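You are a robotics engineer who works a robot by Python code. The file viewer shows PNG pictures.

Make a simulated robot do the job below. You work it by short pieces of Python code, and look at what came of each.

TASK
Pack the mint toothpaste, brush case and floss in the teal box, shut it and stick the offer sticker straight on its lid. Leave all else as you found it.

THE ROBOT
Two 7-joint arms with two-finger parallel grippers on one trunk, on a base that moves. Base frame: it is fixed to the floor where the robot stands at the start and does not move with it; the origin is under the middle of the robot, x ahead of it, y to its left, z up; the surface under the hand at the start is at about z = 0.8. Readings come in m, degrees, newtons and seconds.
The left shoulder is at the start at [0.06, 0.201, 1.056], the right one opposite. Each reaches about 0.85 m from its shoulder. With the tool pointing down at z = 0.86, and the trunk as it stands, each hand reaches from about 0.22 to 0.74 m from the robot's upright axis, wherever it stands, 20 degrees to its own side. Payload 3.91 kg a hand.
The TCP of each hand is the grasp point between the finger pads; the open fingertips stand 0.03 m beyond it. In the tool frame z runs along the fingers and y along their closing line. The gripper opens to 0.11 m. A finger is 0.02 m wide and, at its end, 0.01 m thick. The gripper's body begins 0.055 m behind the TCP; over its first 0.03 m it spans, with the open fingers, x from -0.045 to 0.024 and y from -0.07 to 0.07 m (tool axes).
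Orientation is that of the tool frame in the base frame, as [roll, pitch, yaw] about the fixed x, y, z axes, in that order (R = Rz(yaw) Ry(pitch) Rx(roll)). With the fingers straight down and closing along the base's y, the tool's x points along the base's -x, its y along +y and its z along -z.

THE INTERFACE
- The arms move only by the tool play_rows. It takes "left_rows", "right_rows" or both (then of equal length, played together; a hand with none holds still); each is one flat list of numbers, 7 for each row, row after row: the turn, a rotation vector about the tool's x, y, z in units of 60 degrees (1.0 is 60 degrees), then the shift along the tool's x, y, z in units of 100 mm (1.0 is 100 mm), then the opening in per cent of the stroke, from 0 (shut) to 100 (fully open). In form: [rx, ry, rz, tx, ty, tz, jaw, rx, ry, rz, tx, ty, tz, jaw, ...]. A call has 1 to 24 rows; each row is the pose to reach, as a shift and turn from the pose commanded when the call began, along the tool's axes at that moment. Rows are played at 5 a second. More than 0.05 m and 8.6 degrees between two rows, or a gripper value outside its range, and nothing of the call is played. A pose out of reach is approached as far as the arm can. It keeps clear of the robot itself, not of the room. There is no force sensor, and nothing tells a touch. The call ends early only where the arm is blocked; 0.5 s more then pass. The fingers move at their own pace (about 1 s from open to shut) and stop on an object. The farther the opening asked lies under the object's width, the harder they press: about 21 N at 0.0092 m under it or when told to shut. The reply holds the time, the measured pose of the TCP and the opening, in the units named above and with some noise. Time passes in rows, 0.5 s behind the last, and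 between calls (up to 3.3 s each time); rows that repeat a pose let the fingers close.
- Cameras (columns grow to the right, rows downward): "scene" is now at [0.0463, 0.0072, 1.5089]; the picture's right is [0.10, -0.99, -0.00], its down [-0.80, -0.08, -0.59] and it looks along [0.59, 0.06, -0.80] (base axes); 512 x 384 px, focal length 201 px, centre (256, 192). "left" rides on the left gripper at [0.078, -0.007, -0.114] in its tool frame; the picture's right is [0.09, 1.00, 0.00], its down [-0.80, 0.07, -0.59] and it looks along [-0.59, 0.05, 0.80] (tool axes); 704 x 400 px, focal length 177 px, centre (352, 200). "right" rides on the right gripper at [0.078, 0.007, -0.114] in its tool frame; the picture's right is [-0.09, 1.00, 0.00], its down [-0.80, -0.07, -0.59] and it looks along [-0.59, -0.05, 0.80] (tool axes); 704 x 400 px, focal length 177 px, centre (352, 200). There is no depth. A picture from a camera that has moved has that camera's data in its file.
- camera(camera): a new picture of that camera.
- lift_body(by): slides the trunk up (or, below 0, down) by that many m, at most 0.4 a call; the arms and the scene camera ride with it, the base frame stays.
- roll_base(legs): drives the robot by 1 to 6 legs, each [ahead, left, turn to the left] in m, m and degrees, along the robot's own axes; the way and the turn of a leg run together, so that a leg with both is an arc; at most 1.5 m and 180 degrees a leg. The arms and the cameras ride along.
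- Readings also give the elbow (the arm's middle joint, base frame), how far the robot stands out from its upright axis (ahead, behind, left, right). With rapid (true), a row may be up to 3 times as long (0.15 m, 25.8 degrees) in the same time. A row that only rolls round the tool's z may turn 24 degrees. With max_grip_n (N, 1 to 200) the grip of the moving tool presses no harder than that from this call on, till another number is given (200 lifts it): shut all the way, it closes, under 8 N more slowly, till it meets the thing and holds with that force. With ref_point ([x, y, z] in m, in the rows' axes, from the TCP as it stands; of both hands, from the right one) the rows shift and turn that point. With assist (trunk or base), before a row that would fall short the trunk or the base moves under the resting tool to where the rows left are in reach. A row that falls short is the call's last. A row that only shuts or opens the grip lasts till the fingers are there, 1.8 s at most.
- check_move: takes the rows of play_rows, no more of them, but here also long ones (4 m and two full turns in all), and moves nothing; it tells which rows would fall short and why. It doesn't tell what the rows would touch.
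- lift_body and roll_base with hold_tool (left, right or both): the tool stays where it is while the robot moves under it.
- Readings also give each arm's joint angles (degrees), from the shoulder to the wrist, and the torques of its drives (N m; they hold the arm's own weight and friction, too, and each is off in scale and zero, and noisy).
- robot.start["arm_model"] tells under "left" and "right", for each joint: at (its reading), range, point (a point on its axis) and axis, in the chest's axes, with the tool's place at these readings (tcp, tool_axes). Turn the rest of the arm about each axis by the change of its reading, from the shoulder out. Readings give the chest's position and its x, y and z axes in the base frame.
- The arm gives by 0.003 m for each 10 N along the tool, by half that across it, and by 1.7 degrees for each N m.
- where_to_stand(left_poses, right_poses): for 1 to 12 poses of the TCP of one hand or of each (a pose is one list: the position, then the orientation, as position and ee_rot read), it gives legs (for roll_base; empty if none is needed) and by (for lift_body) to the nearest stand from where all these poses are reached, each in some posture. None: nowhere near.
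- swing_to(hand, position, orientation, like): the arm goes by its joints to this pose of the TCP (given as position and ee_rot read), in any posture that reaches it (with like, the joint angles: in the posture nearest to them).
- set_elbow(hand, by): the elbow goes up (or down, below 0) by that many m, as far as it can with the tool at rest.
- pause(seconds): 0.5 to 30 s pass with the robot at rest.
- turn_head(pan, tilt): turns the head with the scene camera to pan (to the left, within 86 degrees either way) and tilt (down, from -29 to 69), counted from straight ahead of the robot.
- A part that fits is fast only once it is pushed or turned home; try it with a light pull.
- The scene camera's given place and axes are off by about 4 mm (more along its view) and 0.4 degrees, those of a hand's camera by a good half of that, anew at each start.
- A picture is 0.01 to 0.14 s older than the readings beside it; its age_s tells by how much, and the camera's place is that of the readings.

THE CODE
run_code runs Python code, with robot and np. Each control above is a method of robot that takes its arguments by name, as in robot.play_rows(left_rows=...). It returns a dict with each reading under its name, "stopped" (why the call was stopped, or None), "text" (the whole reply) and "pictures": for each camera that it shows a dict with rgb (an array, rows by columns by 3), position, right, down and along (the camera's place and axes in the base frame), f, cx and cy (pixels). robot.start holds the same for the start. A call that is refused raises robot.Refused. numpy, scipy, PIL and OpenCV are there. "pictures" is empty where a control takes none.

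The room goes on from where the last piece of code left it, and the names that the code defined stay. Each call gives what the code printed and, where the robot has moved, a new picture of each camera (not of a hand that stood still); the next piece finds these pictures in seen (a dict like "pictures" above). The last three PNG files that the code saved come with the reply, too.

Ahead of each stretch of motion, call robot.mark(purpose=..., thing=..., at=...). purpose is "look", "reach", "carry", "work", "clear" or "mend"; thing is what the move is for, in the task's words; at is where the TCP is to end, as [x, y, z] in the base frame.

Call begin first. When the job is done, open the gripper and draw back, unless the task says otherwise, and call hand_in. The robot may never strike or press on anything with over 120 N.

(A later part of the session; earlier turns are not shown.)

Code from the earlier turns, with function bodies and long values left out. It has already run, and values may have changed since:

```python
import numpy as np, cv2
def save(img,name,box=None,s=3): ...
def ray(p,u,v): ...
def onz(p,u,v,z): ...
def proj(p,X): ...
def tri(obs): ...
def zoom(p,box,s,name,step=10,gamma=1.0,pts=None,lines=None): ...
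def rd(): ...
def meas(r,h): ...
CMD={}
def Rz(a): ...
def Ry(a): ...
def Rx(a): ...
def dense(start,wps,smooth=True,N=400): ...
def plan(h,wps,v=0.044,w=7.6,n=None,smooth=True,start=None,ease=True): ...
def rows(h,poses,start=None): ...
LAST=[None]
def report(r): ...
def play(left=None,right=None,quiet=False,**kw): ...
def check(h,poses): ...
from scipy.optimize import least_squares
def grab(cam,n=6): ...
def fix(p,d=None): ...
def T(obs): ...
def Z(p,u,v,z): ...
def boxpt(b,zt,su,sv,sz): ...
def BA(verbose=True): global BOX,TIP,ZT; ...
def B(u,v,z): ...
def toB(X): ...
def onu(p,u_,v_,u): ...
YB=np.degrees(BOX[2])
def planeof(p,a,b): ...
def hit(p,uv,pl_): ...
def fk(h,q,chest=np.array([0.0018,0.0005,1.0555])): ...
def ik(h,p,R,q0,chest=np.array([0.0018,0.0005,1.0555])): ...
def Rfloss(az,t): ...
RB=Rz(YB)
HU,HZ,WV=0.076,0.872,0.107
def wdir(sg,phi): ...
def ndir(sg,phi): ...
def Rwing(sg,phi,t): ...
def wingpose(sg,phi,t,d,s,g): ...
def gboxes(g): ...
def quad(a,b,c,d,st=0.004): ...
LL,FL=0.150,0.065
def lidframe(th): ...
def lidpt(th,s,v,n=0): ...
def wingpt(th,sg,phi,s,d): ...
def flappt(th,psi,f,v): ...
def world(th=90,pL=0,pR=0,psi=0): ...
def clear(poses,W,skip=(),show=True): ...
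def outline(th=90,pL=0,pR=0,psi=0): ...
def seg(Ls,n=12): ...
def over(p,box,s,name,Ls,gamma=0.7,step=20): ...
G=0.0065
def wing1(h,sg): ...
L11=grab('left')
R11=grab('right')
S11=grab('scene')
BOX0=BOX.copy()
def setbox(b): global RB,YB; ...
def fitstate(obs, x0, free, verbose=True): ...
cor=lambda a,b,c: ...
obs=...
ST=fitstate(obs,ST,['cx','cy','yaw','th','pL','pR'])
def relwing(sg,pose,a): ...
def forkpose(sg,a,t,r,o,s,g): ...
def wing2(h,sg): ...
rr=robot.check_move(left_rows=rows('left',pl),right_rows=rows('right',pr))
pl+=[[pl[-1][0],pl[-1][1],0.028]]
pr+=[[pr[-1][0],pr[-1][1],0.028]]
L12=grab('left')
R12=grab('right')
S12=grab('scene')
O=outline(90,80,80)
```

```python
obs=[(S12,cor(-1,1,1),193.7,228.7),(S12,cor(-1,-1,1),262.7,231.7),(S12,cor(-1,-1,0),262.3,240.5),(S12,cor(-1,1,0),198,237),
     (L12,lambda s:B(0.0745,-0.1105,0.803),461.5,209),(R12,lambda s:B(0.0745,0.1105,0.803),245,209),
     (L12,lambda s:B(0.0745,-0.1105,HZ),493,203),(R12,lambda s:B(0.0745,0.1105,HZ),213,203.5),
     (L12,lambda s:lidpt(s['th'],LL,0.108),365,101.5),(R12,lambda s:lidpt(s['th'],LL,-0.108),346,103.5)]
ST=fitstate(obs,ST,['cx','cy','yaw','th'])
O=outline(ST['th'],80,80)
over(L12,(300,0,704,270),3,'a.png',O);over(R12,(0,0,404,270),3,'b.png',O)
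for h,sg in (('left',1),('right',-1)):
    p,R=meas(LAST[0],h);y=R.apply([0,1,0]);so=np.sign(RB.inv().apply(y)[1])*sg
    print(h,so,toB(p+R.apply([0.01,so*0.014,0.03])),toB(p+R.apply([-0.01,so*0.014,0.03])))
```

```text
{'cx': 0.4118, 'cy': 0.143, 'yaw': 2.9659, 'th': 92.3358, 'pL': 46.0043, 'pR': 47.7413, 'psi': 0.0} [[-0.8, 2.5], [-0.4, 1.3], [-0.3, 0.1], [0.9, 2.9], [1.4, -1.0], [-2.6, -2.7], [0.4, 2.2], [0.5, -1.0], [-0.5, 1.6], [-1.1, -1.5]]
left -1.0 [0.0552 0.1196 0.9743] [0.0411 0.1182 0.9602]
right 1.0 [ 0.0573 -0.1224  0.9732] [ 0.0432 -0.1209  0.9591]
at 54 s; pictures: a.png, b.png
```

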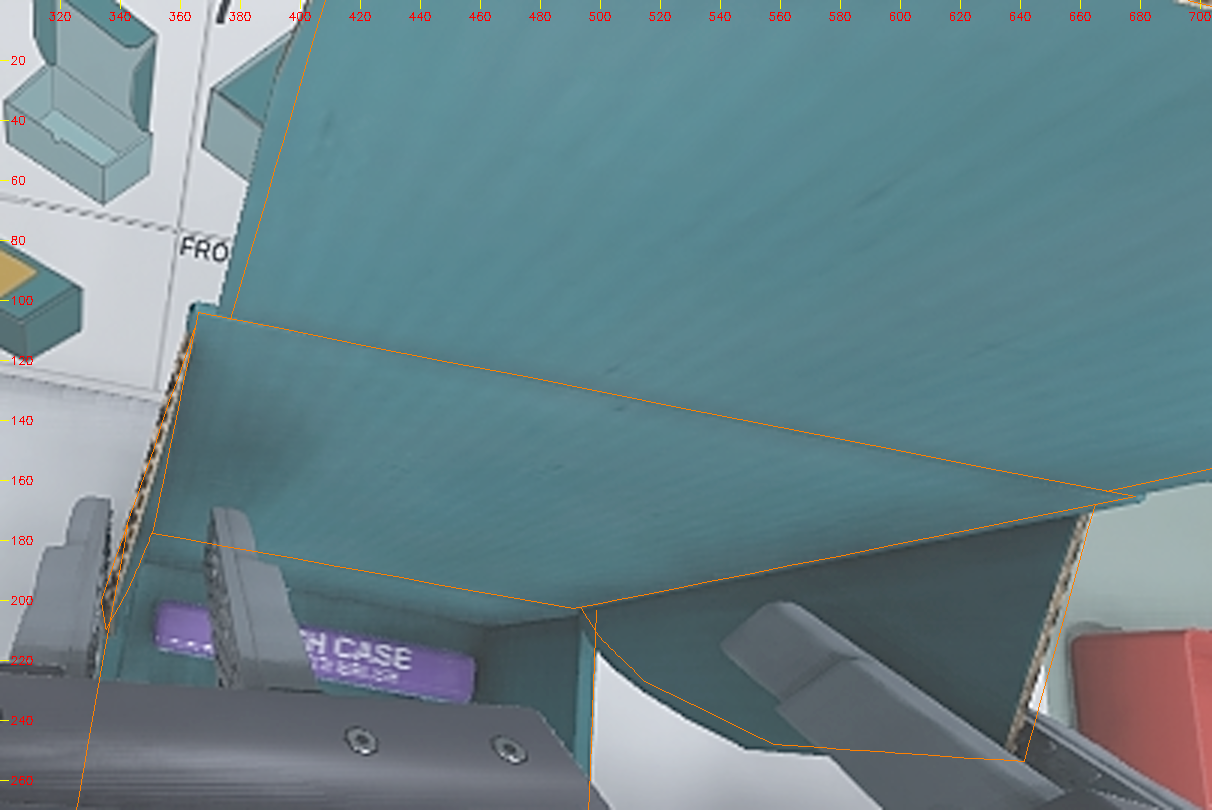

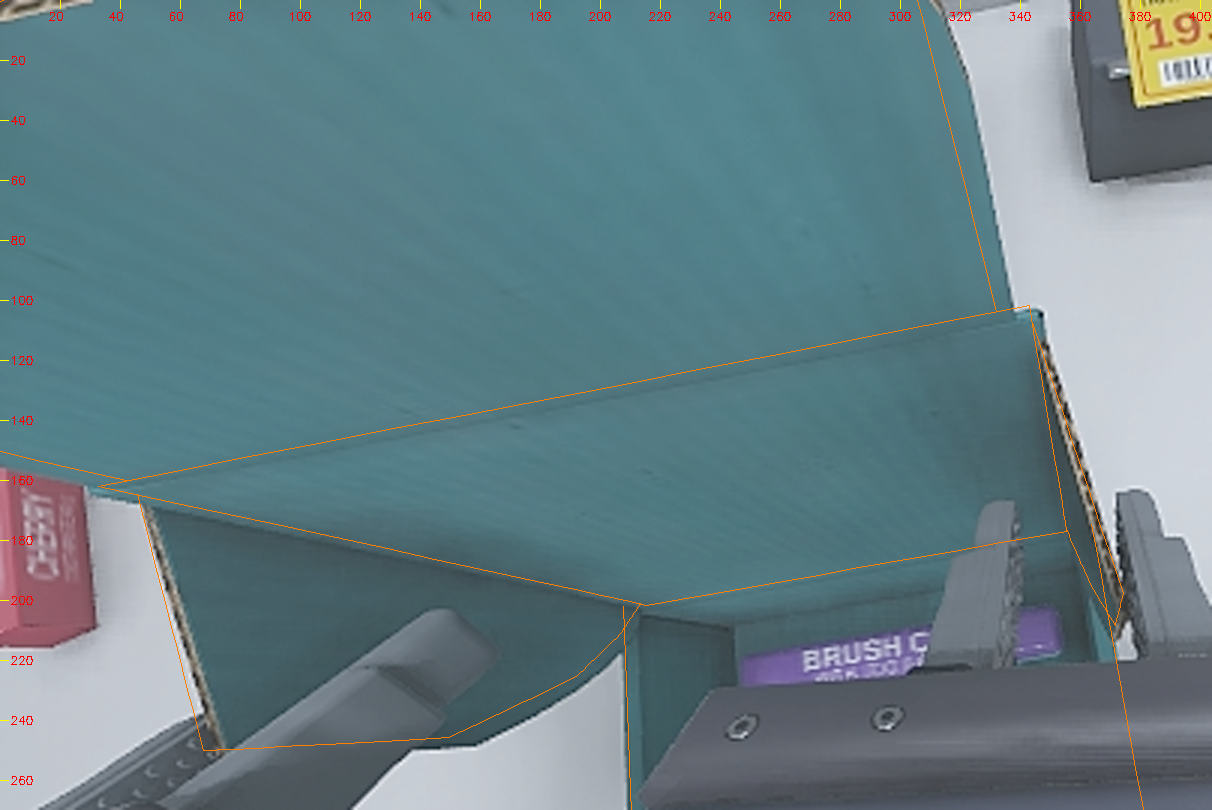

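```python
WV=0.1085
WOUT=[(0.004,0),(0.010,0.018),(0.028,0.039),(0.068,0.060),(0.124,0.060),(0.144,0)]
def pushpose(sg,phi,a,t,d,s,g,hu=0.080):
    R=Rwing(sg,a,t);c=B(*(np.array([hu,sg*WV,HZ+s])+d*wdir(sg,phi)-0.0017*ndir(sg,phi)))
    return [c-R.apply([0.01,-sg*g/2,0.03]),R,g]
pl=plan('left',[pushpose(1,120,88,45,0.027,0.102,0.028)],n=6)
pr=plan('right',[pushpose(-1,120,88,45,0.027,0.102,0.028)],n=6)
for ps in (pl,pr): ps[-1][0]=ps[-1][0]
print(pl[-1][0]-CMD['left'][0],pr[-1][0]-CMD['right'][0])
rr=robot.check_move(left_rows=rows('left',pl),right_rows=rows('right',pr));print(rr['text'])
if rr.get('every row is in reach'):
    robot.mark(purpose='work',thing='teal box, both wings of the lid',at=pl[-1][0].tolist())
    r=play(pl,pr)
    L13=grab('left');R13=grab('right');S13=grab('scene')
    O=outline(ST['th'],120,120)
    over(L13,(250,0,654,270),3,'a.png',O);over(R13,(50,0,454,270),3,'b.png',O)
```

```text
[-0.0022 -0.0204 -0.0001] [-0.0047  0.0213 -0.0001]
every row is in reach
at 54 s; pictures: scene
```

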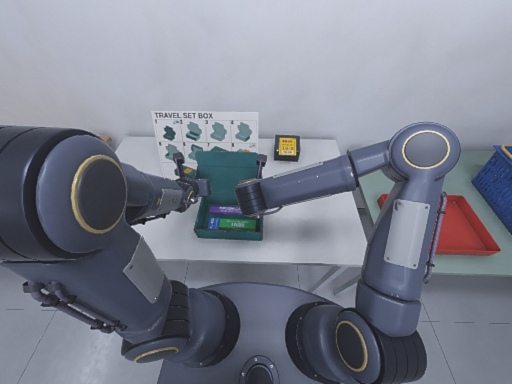

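```python
def ok(left=None,right=None):
    k={}
    if left:k['left_rows']=rows('left',left)
    if right:k['right_rows']=rows('right',right)
    tx=robot.check_move(**k)['text'];print(tx[:600]);return tx.startswith('every row is in reach')
robot.mark(purpose='work',thing='teal box, both wings of the lid',at=pl[-1][0].tolist())
r=play(pl,pr)
L13=grab('left');R13=grab('right');S13=grab('scene')
O=outline(ST['th'],120,120)
over(L13,(250,0,654,270),3,'a.png',O);over(R13,(50,0,454,270),3,'b.png',O)
```

```text
left [0.4321 0.2268 0.9879] err mm [-2.4 -1.  -0.2] deg [0.1 0.2 0.4] open 0.0287 q [-68.0, 24.0, -76.5, 136.7, 149.2, 11.9, 28.7] tau [-3.81, -3.09, 0.61, -4.31, -0.21, 1.17, -0.04]
right [0.4439 0.0591 0.9855] err mm [ 0.8 -2.  -2.6] deg [-0.3  0.3 -0.4] open 0.0286 q [-8.2, 53.0, 52.2, 114.2, 74.5, -74.4, 108.1] tau [-6.71, -12.41, 6.43, -3.69, -1.06, 0.5, -0.05]
t 55.9 stopped None chest [0.0008, -0.0003, 1.056]
at 56 s; pictures: scene, right, left, a.png, b.png
```

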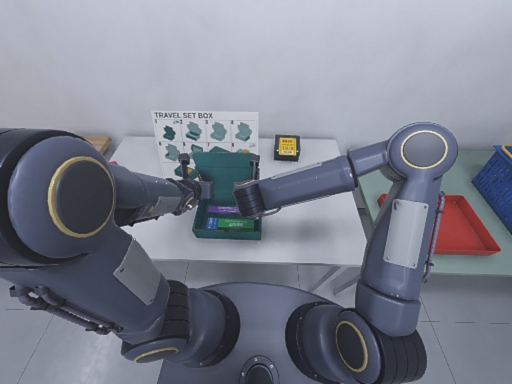

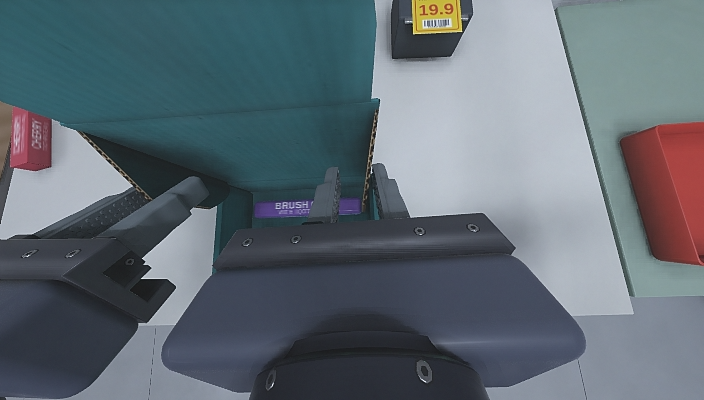

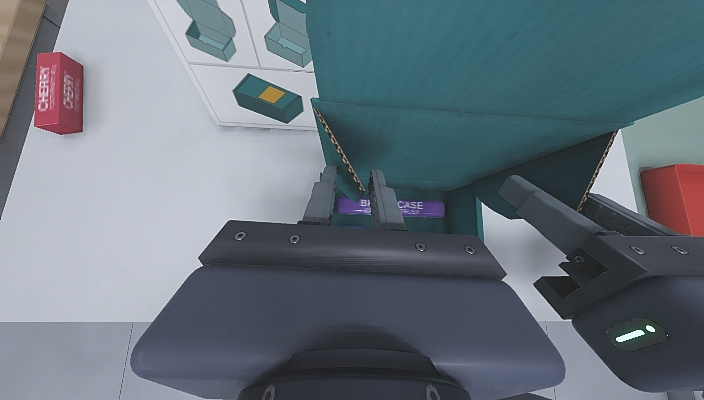

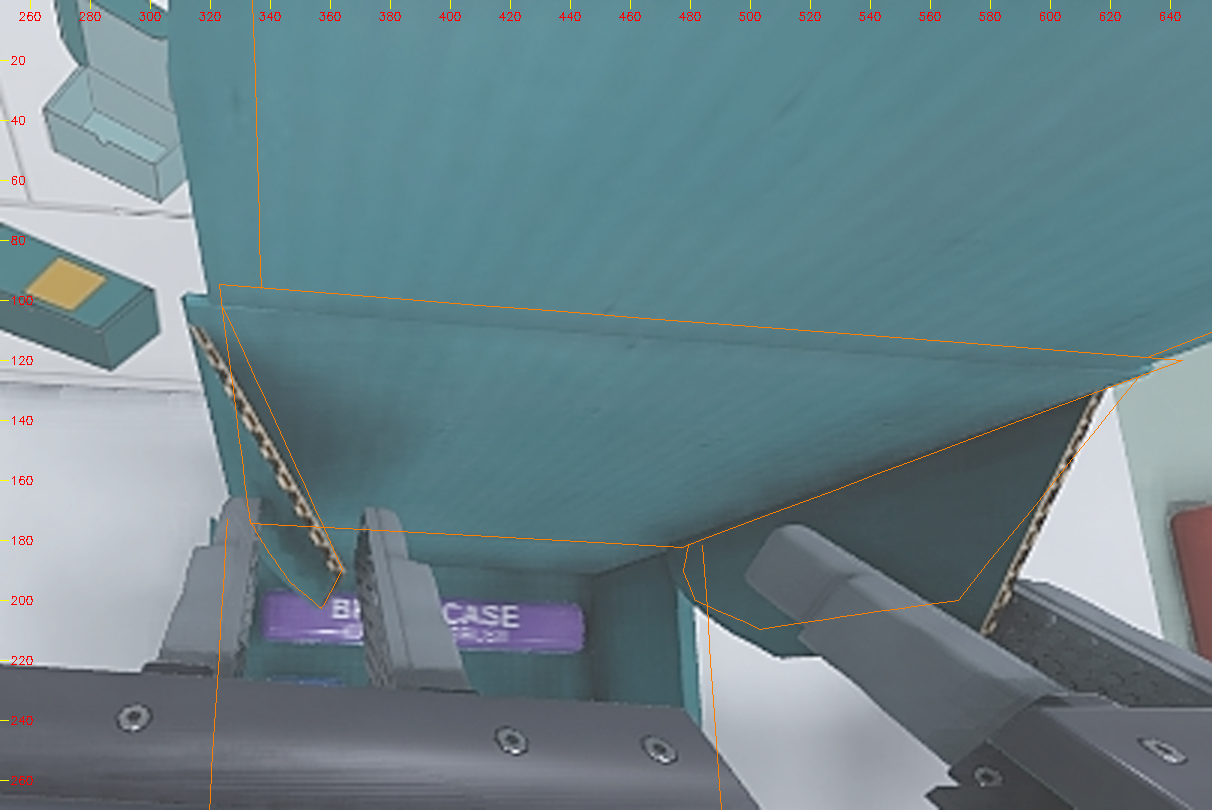

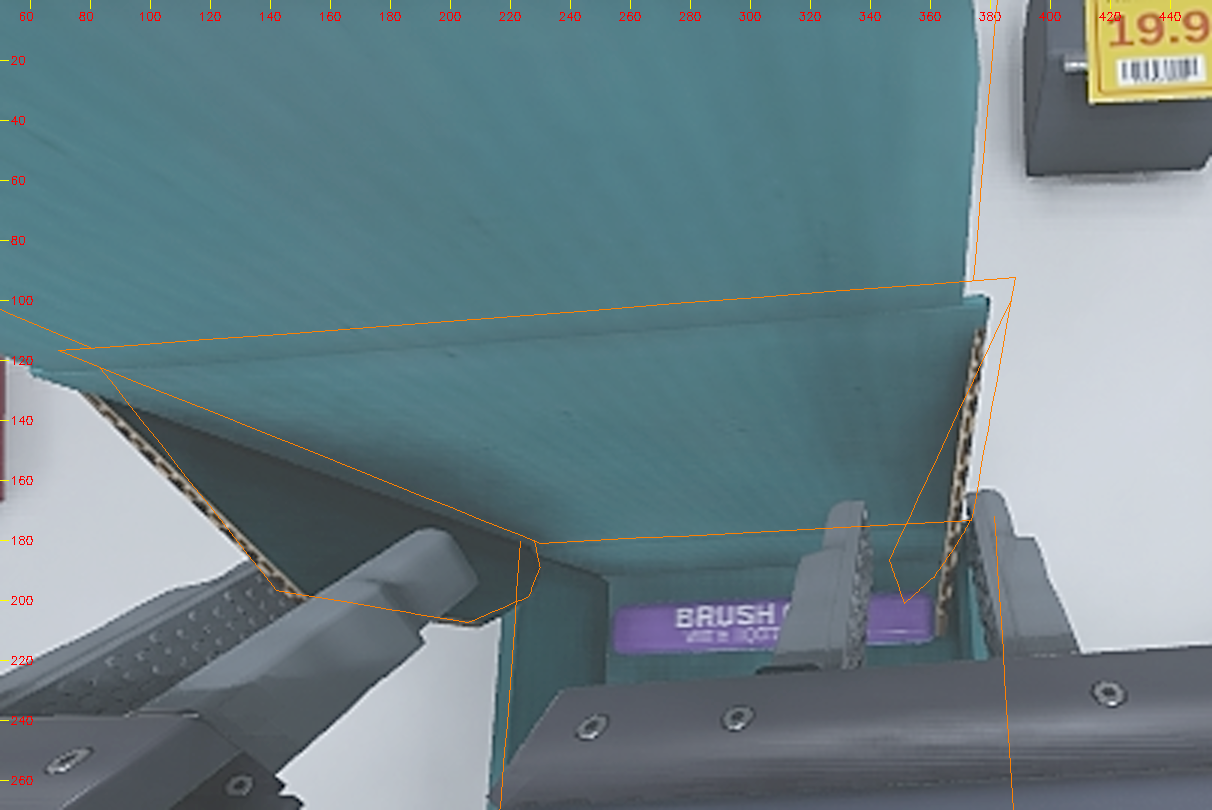

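```python
zoom(S13,(170,135,290,250),9,'c.png',gamma=0.7,step=5)
obs=[(L13,lambda s:B(0.0745,-0.111,0.803),448,191.5),(R13,lambda s:B(0.0745,0.111,0.803),252.5,193.5),
     (L13,lambda s:lidpt(s['th'],LL,0.1085),311.5,99),(R13,lambda s:lidpt(s['th'],LL,-0.1085),379,99.5),
     (L13,lambda s:lidpt(s['th'],LL,-0.1085),634,123),(R13,lambda s:lidpt(s['th'],LL,0.1085),60,124),
     (L13,lambda s:wingpt(s['th'],1,s['pL'],0.124,0.06),364,190),(R13,lambda s:wingpt(s['th'],-1,s['pR'],0.124,0.06),364,211),
     (L13,lambda s:wingpt(s['th'],-1,s['pR'],0.068,0.06),509,219),(R13,lambda s:wingpt(s['th'],1,s['pL'],0.068,0.06),207,208.5)]
ST.update(pL=125,pR=105)
ST=fitstate(obs,ST,['cx','cy','yaw','th','pL','pR'])
O=outline(ST['th'],ST['pL'],ST['pR'])
over(L13,(250,0,654,270),3,'a.png',O);over(R13,(50,0,454,270),3,'b.png',O);over(S13,(170,135,290,250),9,'c.png',O,step=5)
for h,sg in (('left',1),('right',-1)):
    p,R=meas(LAST[0],h);print(h,toB(p+R.apply([0.01,-sg*0.0143,0.03])),toB(p+R.apply([0.01,sg*0.0143,0.03])))
```

```text
{'cx': 0.4086, 'cy': 0.1485, 'yaw': 3.4258, 'th': 91.8698, 'pL': 127.0137, 'pR': 103.4569, 'psi': 0.0} [[-0.3, 2.7], [-0.5, -0.7], [0.4, 1.7], [-0.5, -1.2], [3.2, 0.8], [-0.7, 0.2], [0.2, 0.2], [-2.0, -8.4], [5.5, -0.8], [-1.0, -1.5]]
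left [0.0568 0.0901 0.9737] [0.0558 0.0615 0.9736]
right [ 0.0583 -0.1052  0.9713] [ 0.0578 -0.0766  0.9711]
at 56 s; pictures: a.png, b.png, c.png
```

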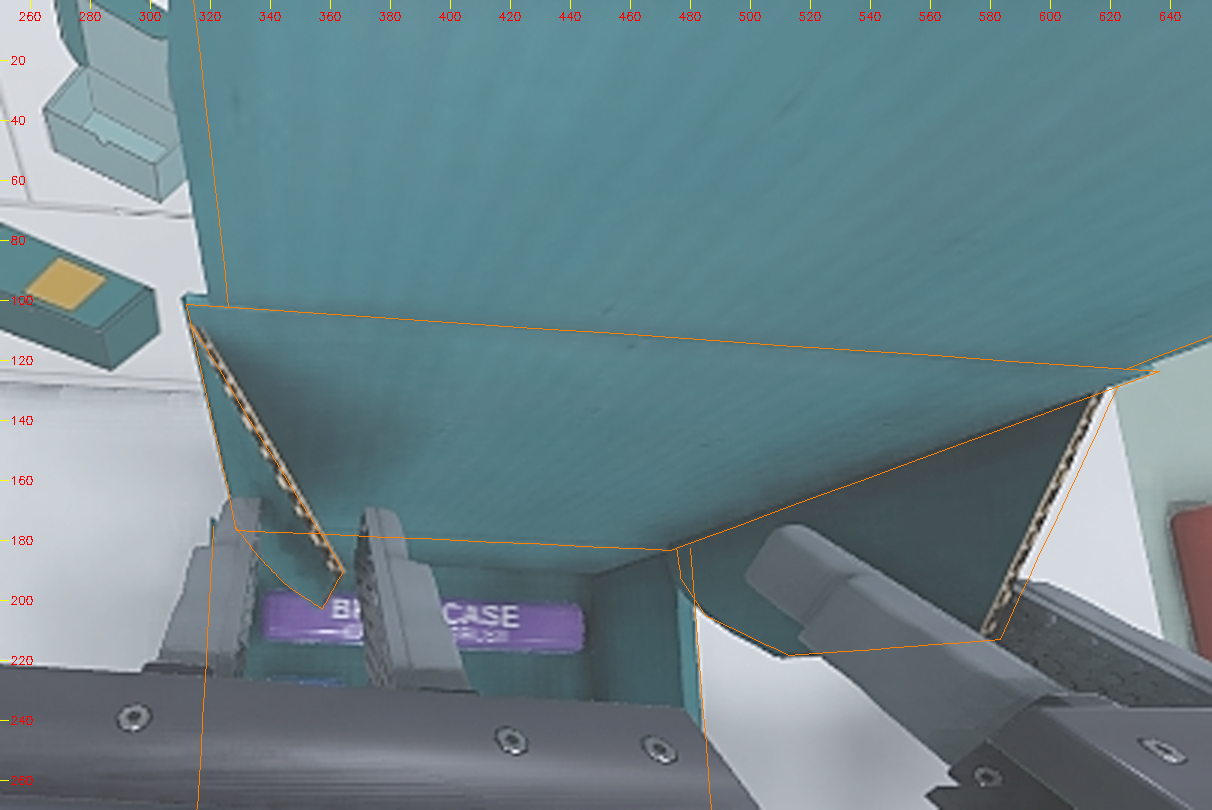

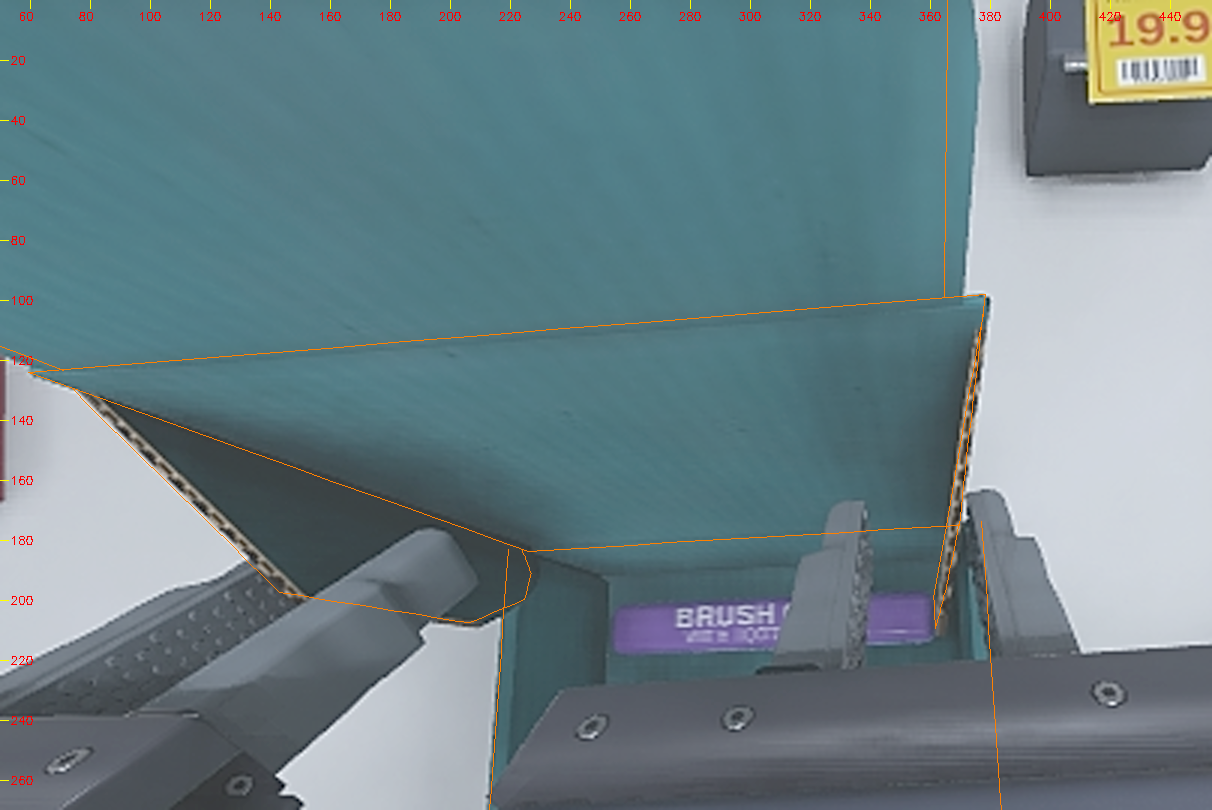

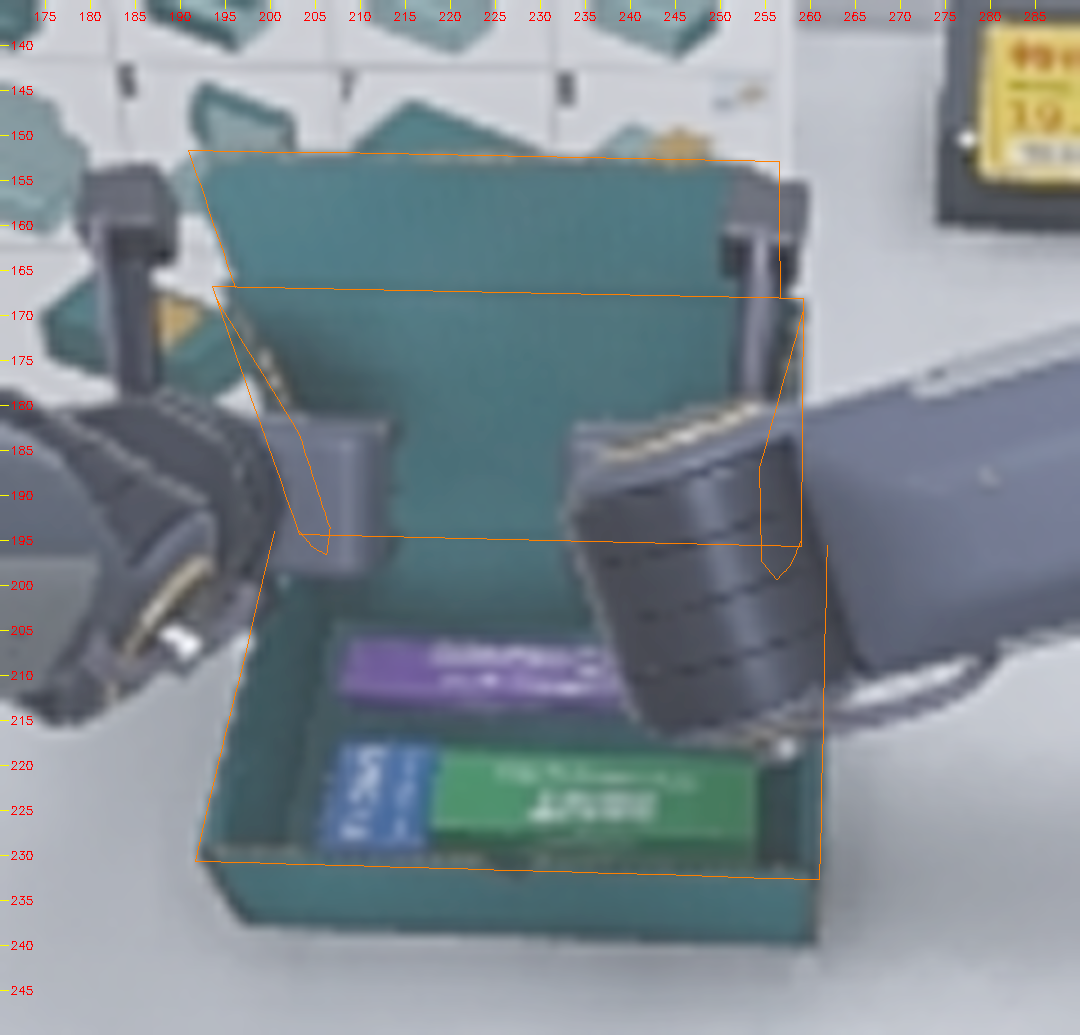

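```python
robot.mark(purpose='clear',thing='teal box, both wings of the lid',at=CMD['left'][0].tolist())
r=play([[CMD['left'][0],CMD['left'][1],0.095]],[[CMD['right'][0],CMD['right'][1],0.085]])
L14=grab('left');R14=grab('right');S14=grab('scene')
O=outline(90,90,80)
over(L14,(250,0,654,270),3,'a.png',O);over(R14,(50,0,454,270),3,'b.png',O);over(S14,(170,135,290,250),9,'c.png',O,step=5)
```

```text
left [0.4336 0.2258 0.9876] err mm [-0.9 -2.  -0.5] deg [-0.3  0.3  0.1] open 0.0946 q [-67.3, 23.4, -75.7, 136.6, 148.8, 11.8, 28.8] tau [-1.76, -3.17, -0.36, -4.47, -0.12, 0.79, -0.01]
right [0.4432 0.0614 0.9869] err mm [ 0.1  0.3 -1.2] deg [-0.1 -0.1 -0.1] open 0.0848 q [-8.3, 53.1, 52.1, 114.3, 74.1, -74.2, 108.4] tau [-4.69, -13.05, 4.92, -3.26, -0.74, -0.17, 0.03]
t 57.0 stopped None chest [0.0008, -0.0002, 1.056]
at 57 s; pictures: scene, right, left, a.png, b.png, c.png
```

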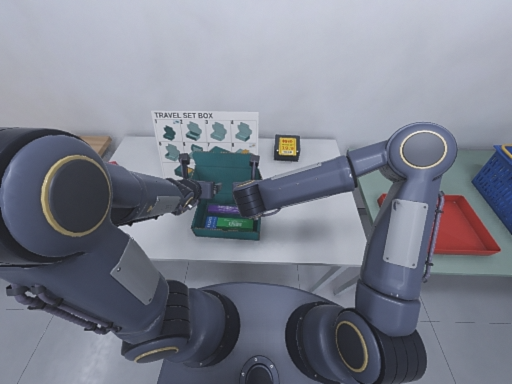

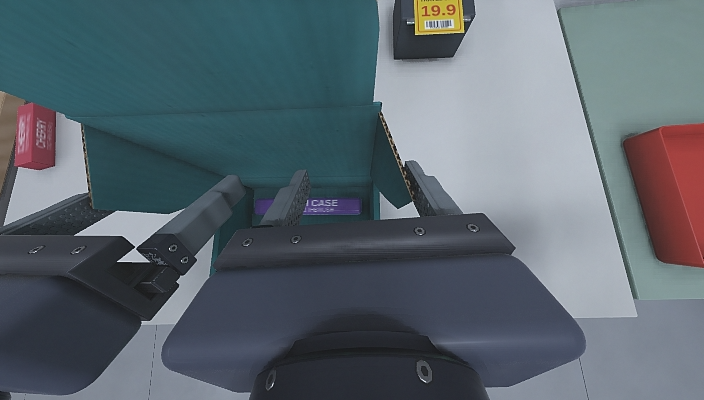

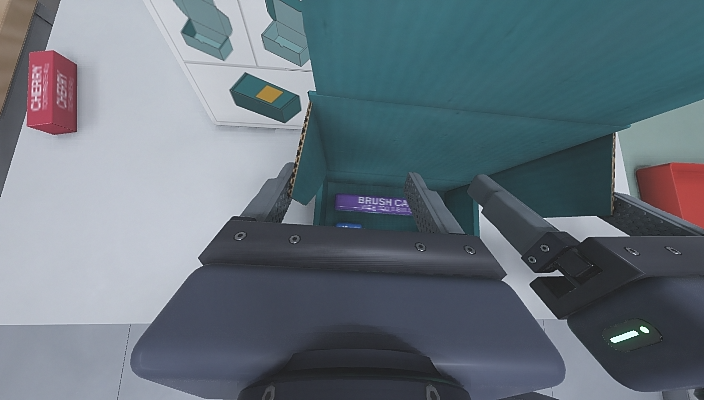

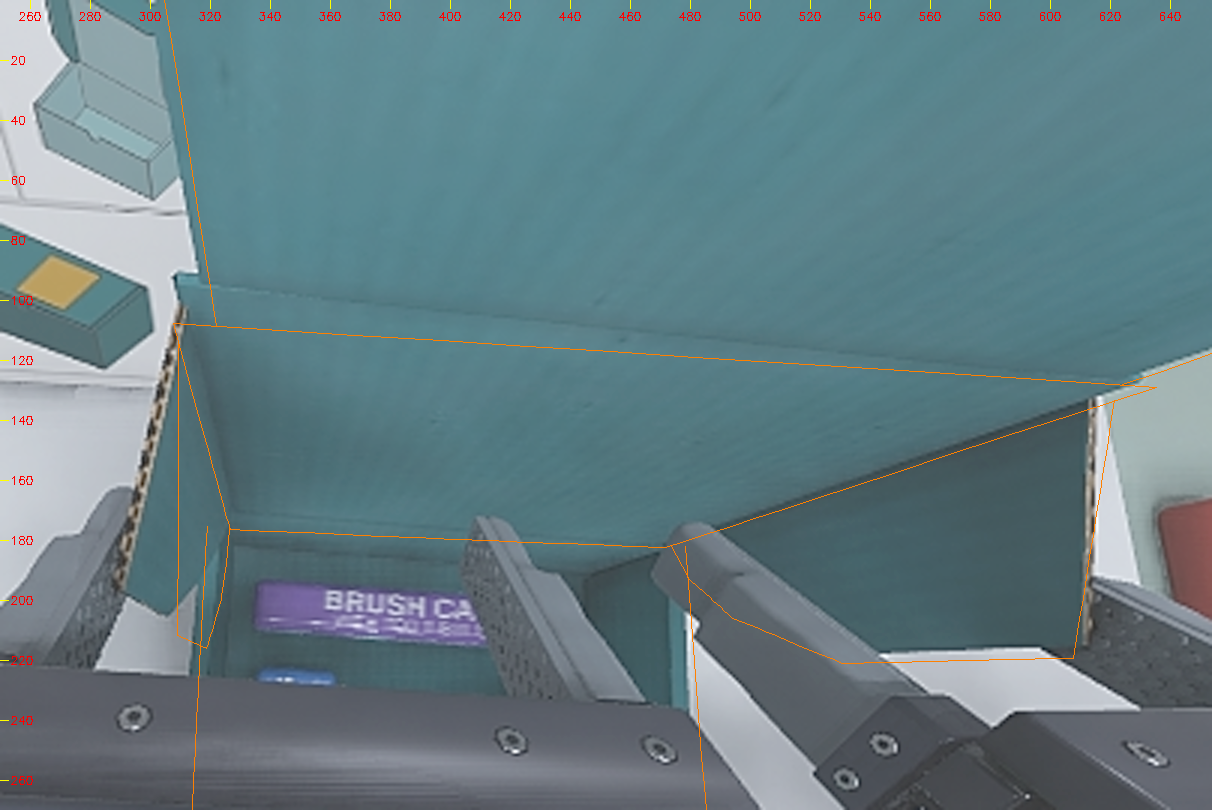

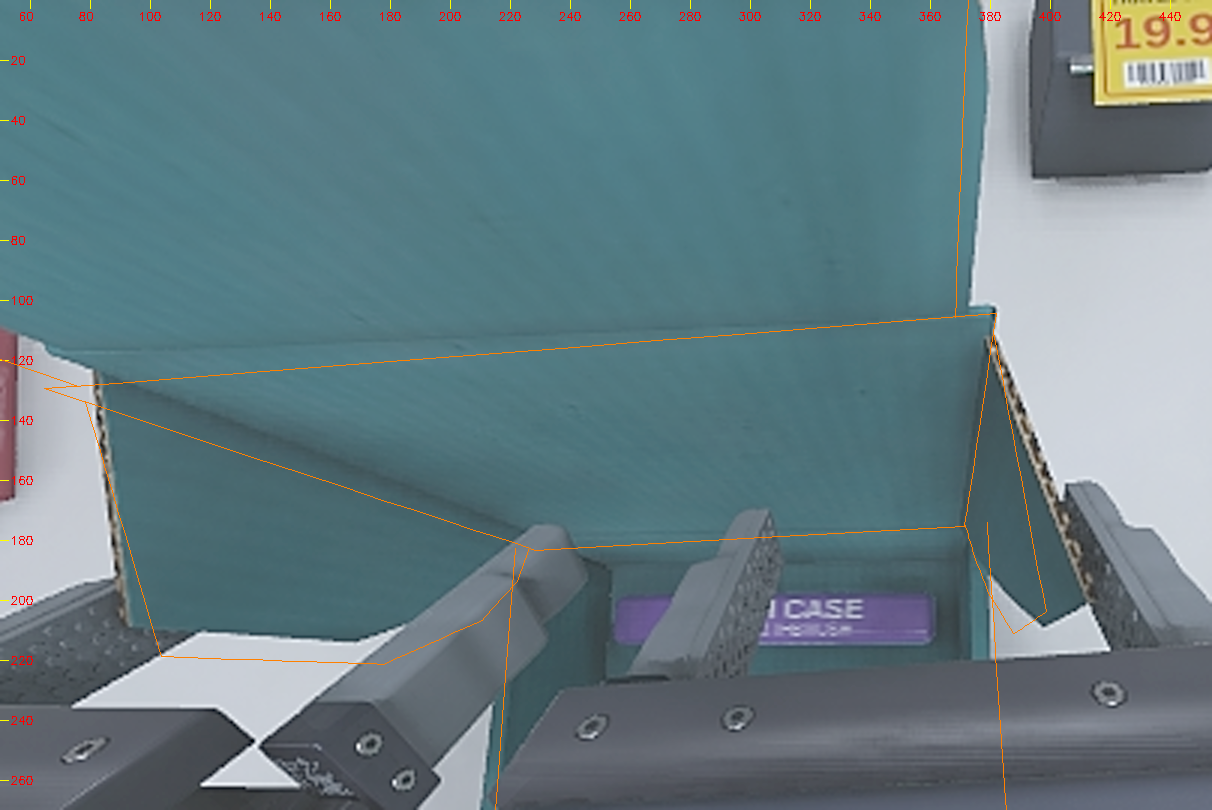

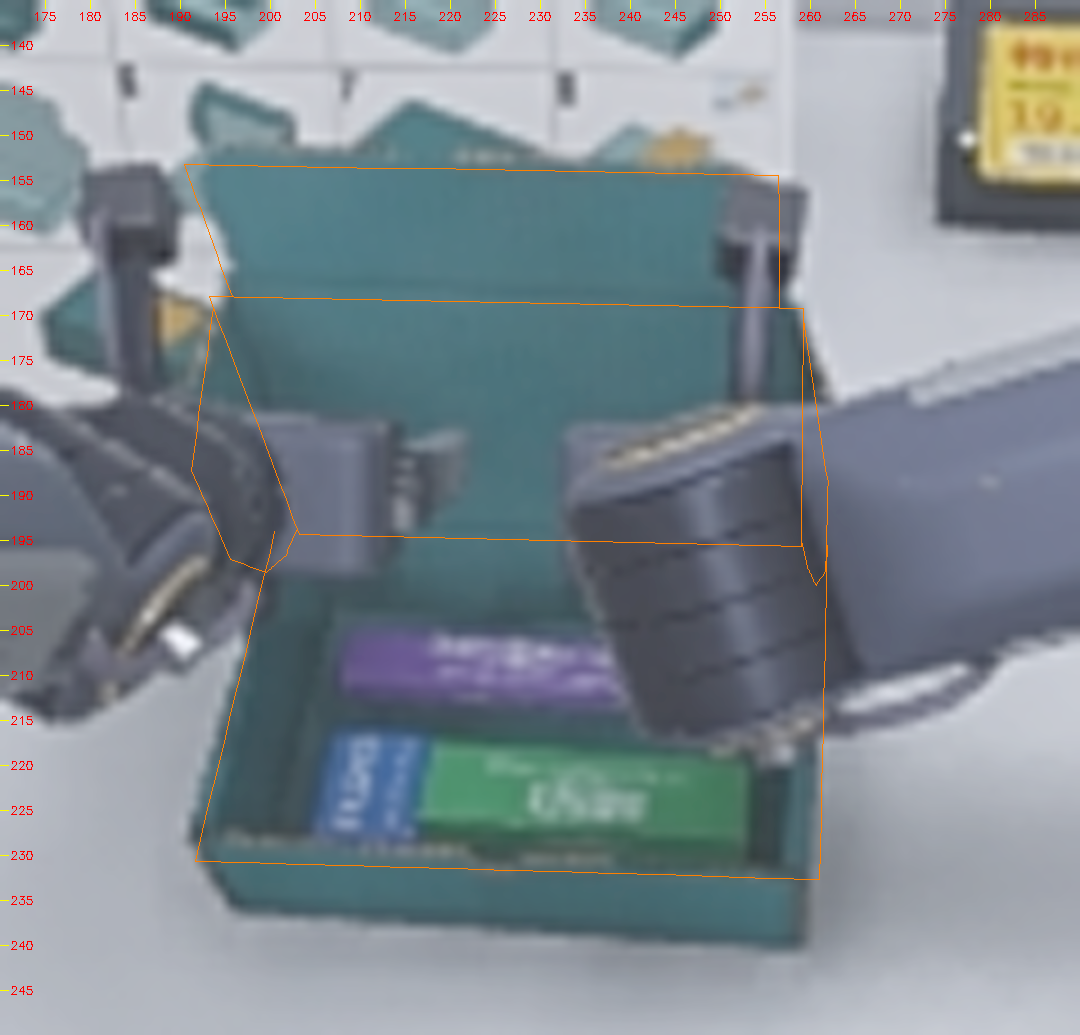

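```python
obs=[(L14,lambda s:B(0.0745,-0.111,0.803),445,192),(R14,lambda s:B(0.0745,0.111,0.803),254,190.5),
     (L14,lambda s:lidpt(s['th'],LL,0.1085),308.5,92),(R14,lambda s:lidpt(s['th'],LL,-0.1085),381.5,103),
     (L14,lambda s:lidpt(s['th'],LL,-0.1085),630,127),(R14,lambda s:lidpt(s['th'],LL,0.1085),65.5,117),
     (L14,lambda s:wingpt(s['th'],1,s['pL'],0.068,0.06),306,205),(R14,lambda s:wingpt(s['th'],-1,s['pR'],0.068,0.06),398,208.5),
     (L14,lambda s:wingpt(s['th'],1,s['pL'],0.124,0.06),290,197),(R14,lambda s:wingpt(s['th'],1,s['pL'],0.068,0.06),170,213.5),
     (S14,cor(-1,1,1),191,228.3),(S14,cor(-1,-1,0),259.5,240.5),(S14,cor(-1,1,0),195.7,236.3)]
ST=fitstate(obs,ST,['cx','cy','yaw','th','pL','pR'])
def sidepose(sg,a,t,uc,vtip,s,g):
    R=Rwing(sg,a,t);return [B(uc,sg*vtip,HZ+s)-R.apply([0,0,0.03]),R,g]
def retreat(h,sg):
    p,R,g=CMD[h]
    return plan(h,[(p+RB.apply([-0.035,sg*0.012,0.035]),Rwing(sg,80,44),g-0.015),sidepose(sg,50,40,-0.005,0.145,0.135,0.06),sidepose(sg,18,36,0.04,0.185,0.112,0.055),sidepose(sg,5,35,0.058,0.18,0.10,0.055)])
pl=retreat('left',1);pr=retreat('right',-1)
for a in (78,60,45):
    W=world(ST['th'],a,a);clear(pl[2:],W);clear(pr[2:],W)
print(len(pl),len(pr));ok(pl,pr)
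```

```text
{'cx': 0.4126, 'cy': 0.1526, 'yaw': 1.3839, 'th': 90.4493, 'pL': 80.9111, 'pR': 66.8092, 'psi': 0.0} [[1.1, -0.2], [-0.2, -3.5], [-1.3, 1.2], [-1.0, -0.3], [4.4, -0.2], [0.9, 0.6], [0.6, 1.1], [-0.4, -1.8], [1.1, -0.3], [-4.0, -0.8], [-1.7, 0.1], [-1.3, 1.0], [-0.5, 1.4]]
{'lid': (0.0595, 'tip-', 0), 'flap': (0.064, 'tip-', 0), 'wingL': (0.0141, 'tip-', 0), 'wingR': (0.1727, 'tip+', 0), 'walls': (0.1139, 'tip+', 10), 'sheet': (0.136, 'body', 10)}
{'lid': (0.0637, 'tip+', 0), 'flap': (0.0694, 'tip+', 0), 'wingL': (0.1913, 'tip-', 0), 'wingR': (0.0252, 'tip+', 0), 'walls': (0.1139, 'tip-', 10), 'sheet': (0.1872, 'tip+', 10)}
{'lid': (0.0595, 'tip-', 0), 'flap': (0.064, 'tip-', 0), 'wingL': (0.0107, 'tip-', 0), 'wingR': (0.1787, 'tip+', 0), 'walls': (0.1139, 'tip+', 10), 'sheet': (0.136, 'body', 10)}
{'lid': (0.0637, 'tip+', 0), 'flap': (0.0694, 'tip+', 0), 'wingL': (0.1953, 'tip-', 0), 'wingR': (0.013, 'tip+', 0), 'walls': (0.1139, 'tip-', 10), 'sheet': (0.1872, 'tip+', 10)}
{'lid': (0.0595, 'tip-', 0), 'flap': (0.064, 'tip-', 0), 'wingL': (0.0181, 'tip-', 1), 'wingR': (0.1787, 'tip+', 0), 'walls': (0.1139, 'tip+', 10), 'sheet': (0.136, 'body', 10)}
{'lid': (0.0637, 'tip+', 0), 'flap': (0.0694, 'tip+', 0), 'wingL': (0.1953, 'tip-', 0), 'wingR': (0.0163, 'tip+', 0), 'walls': (0.1139, 'tip-', 10), 'sheet': (0.1872, 'tip+', 10)}
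13 13
every row is in reach
at 57 s; pictures: scene
```

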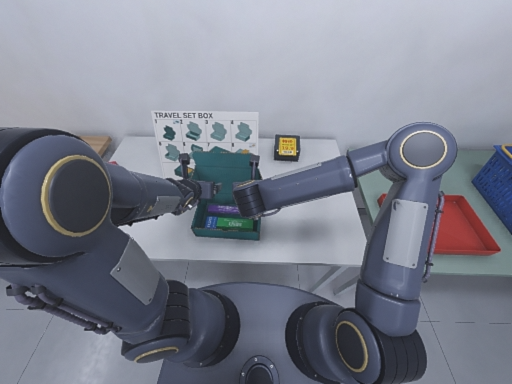

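```python
robot.mark(purpose='reach',thing='teal box, wing creases',at=pl[-1][0].tolist())
r=play(pl,pr)
L15=grab('left');R15=grab('right');S15=grab('scene')
O=outline(90,75,55)
over(L15,(250,0,520,230),4,'a.png',O);over(R15,(190,0,460,230),4,'b.png',O);over(S15,(160,135,300,250),8,'c.png',O,step=5)
```

```text
left [0.4617 0.3564 0.9879] err mm [-1.8 -1.9 -1.3] deg [-0.1 -0.   0. ] open 0.0553 q [-109.0, -47.1, -119.6, 79.3, -4.9, 79.3, 78.0] tau [-3.0, 14.36, 5.72, -2.36, 0.86, 0.2, -0.03]
right [ 0.4739 -0.0518  0.9881] err mm [ 0.6 -1.3 -1.1] deg [0.  0.1 0.1] open 0.0549 q [49.0, 74.1, 86.0, 102.9, 127.1, -54.3, -43.2] tau [-4.98, -14.56, 6.74, -0.27, 0.45, 0.8, 0.07]
t 61.0 stopped None chest [0.0011, 0.0001, 1.0567]
at 61 s; pictures: scene, right, left, a.png, b.png, c.png
```

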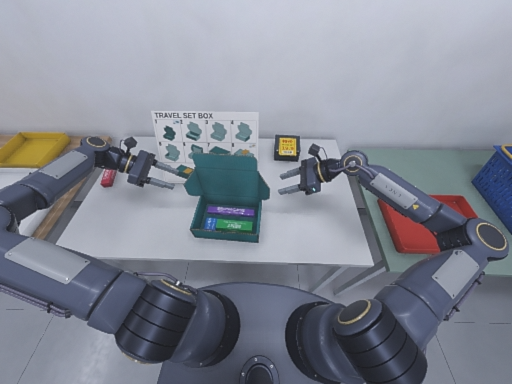

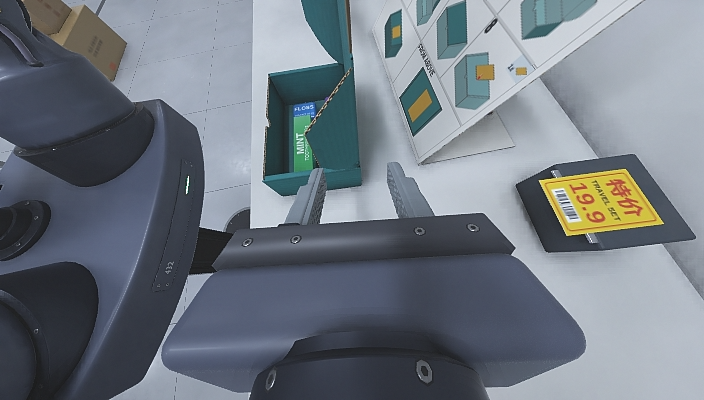

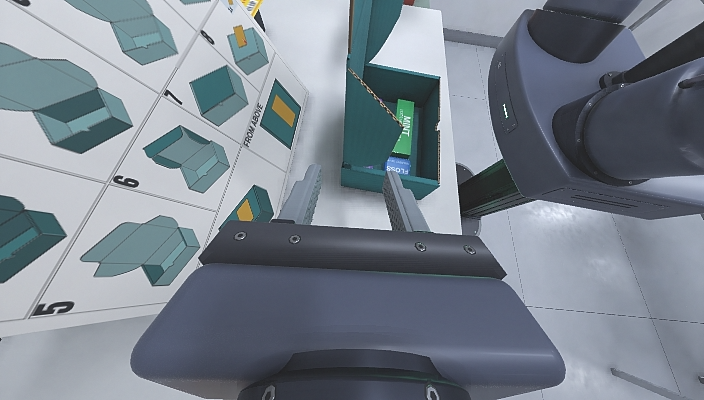

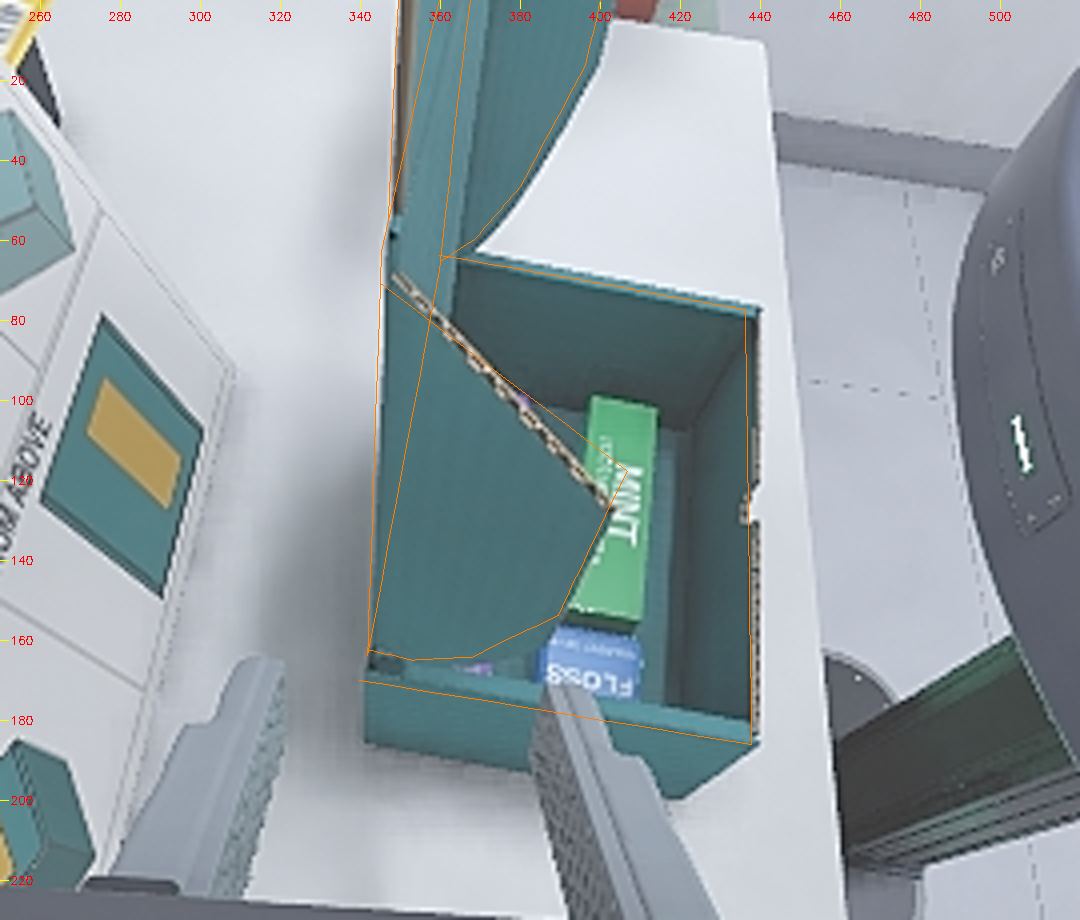

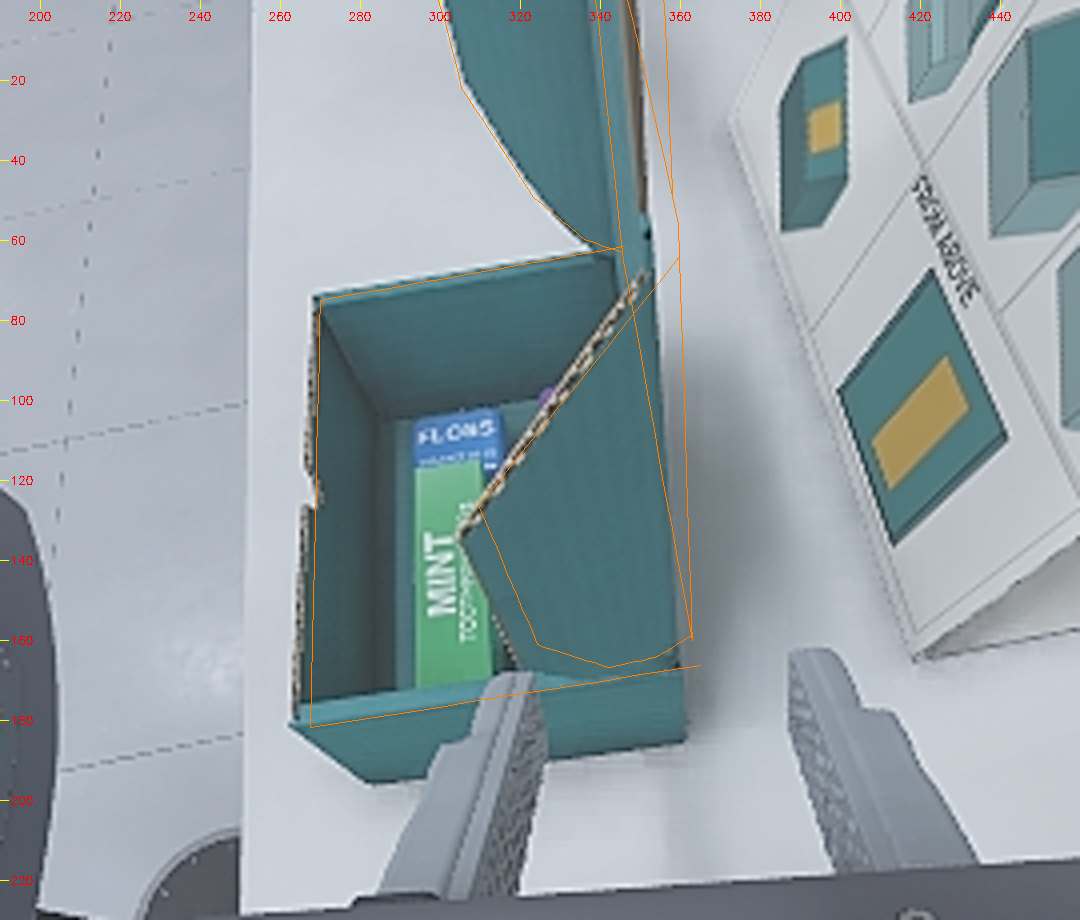

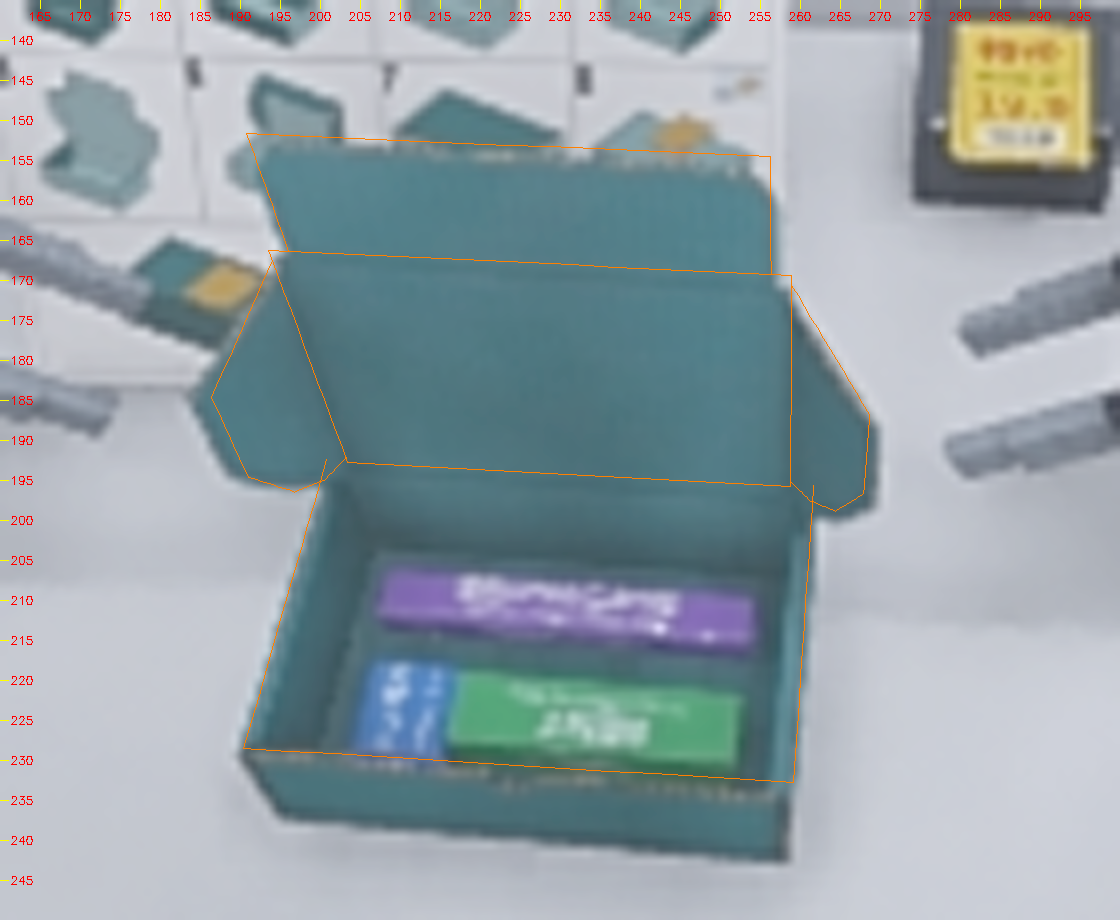

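```python
obs=[(L15,cor(-1,1,1),439.5,186),(L15,cor(-1,-1,1),440.3,77),(R15,cor(-1,-1,1),262.5,181),(R15,cor(-1,1,1),268,74),
     (L15,cor(1,1,0),341,185.5),(R15,cor(1,-1,0),361,185),(L15,cor(-1,1,0),420,199.5),(R15,cor(-1,-1,0),283,196),
     (L15,lambda s:lidpt(s['th'],LL,0.1085),348.7,56),(R15,lambda s:lidpt(s['th'],LL,-0.1085),351.5,55),
     (L15,lambda s:wingpt(s['th'],1,s['pL'],0.124,0.06),403,126.5),(R15,lambda s:wingpt(s['th'],-1,s['pR'],0.124,0.06),304.5,134.5),
     (S15,lambda s:wingpt(s['th'],1,s['pL'],0.124,0.06),183.7,184),(S15,lambda s:wingpt(s['th'],-1,s['pR'],0.124,0.06),269.7,188.3),
     (S15,cor(-1,1,1),190,229),(S15,cor(-1,-1,0),258.7,242.7),(S15,cor(-1,1,0),195,237.3)]
ST=fitstate(obs,ST,['cx','cy','yaw','th','pL','pR'])
print(toB(T([(L15,403,126.5),(S15,183.7,184)])[0]),toB(T([(R15,304.5,134.5),(S15,269.7,188.3)])[0]))
print(toB(T([(L15,348.7,56),(S15,194.3,166.5)])[0]),toB(T([(R15,351.5,55),(S15,258,170)])[0]))
```

```text
{'cx': 0.4072, 'cy': 0.1516, 'yaw': 0.1182, 'th': 90.2919, 'pL': 63.1715, 'pR': 49.9712, 'psi': 0.0} [[0.1, 1.4], [-0.6, 3.3], [0.2, 1.9], [1.9, 2.4], [0.1, 2.5], [0.8, 3.2], [-0.8, 3.4], [-0.3, 2.8], [-0.1, 5.1], [-0.4, 4.6], [0.2, -0.3], [-0.1, -1.9], [-0.4, -0.6], [1.4, -0.8], [-0.1, 0.4], [-0.0, 0.9], [0.5, 0.7]]
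[0.0229 0.1352 0.9954] [ 0.0303 -0.1457  0.9934]
[0.0767 0.1071 1.0243] [ 0.0784 -0.1036  1.0231]
at 61 s; pictures: none, as the robot has not moved
```

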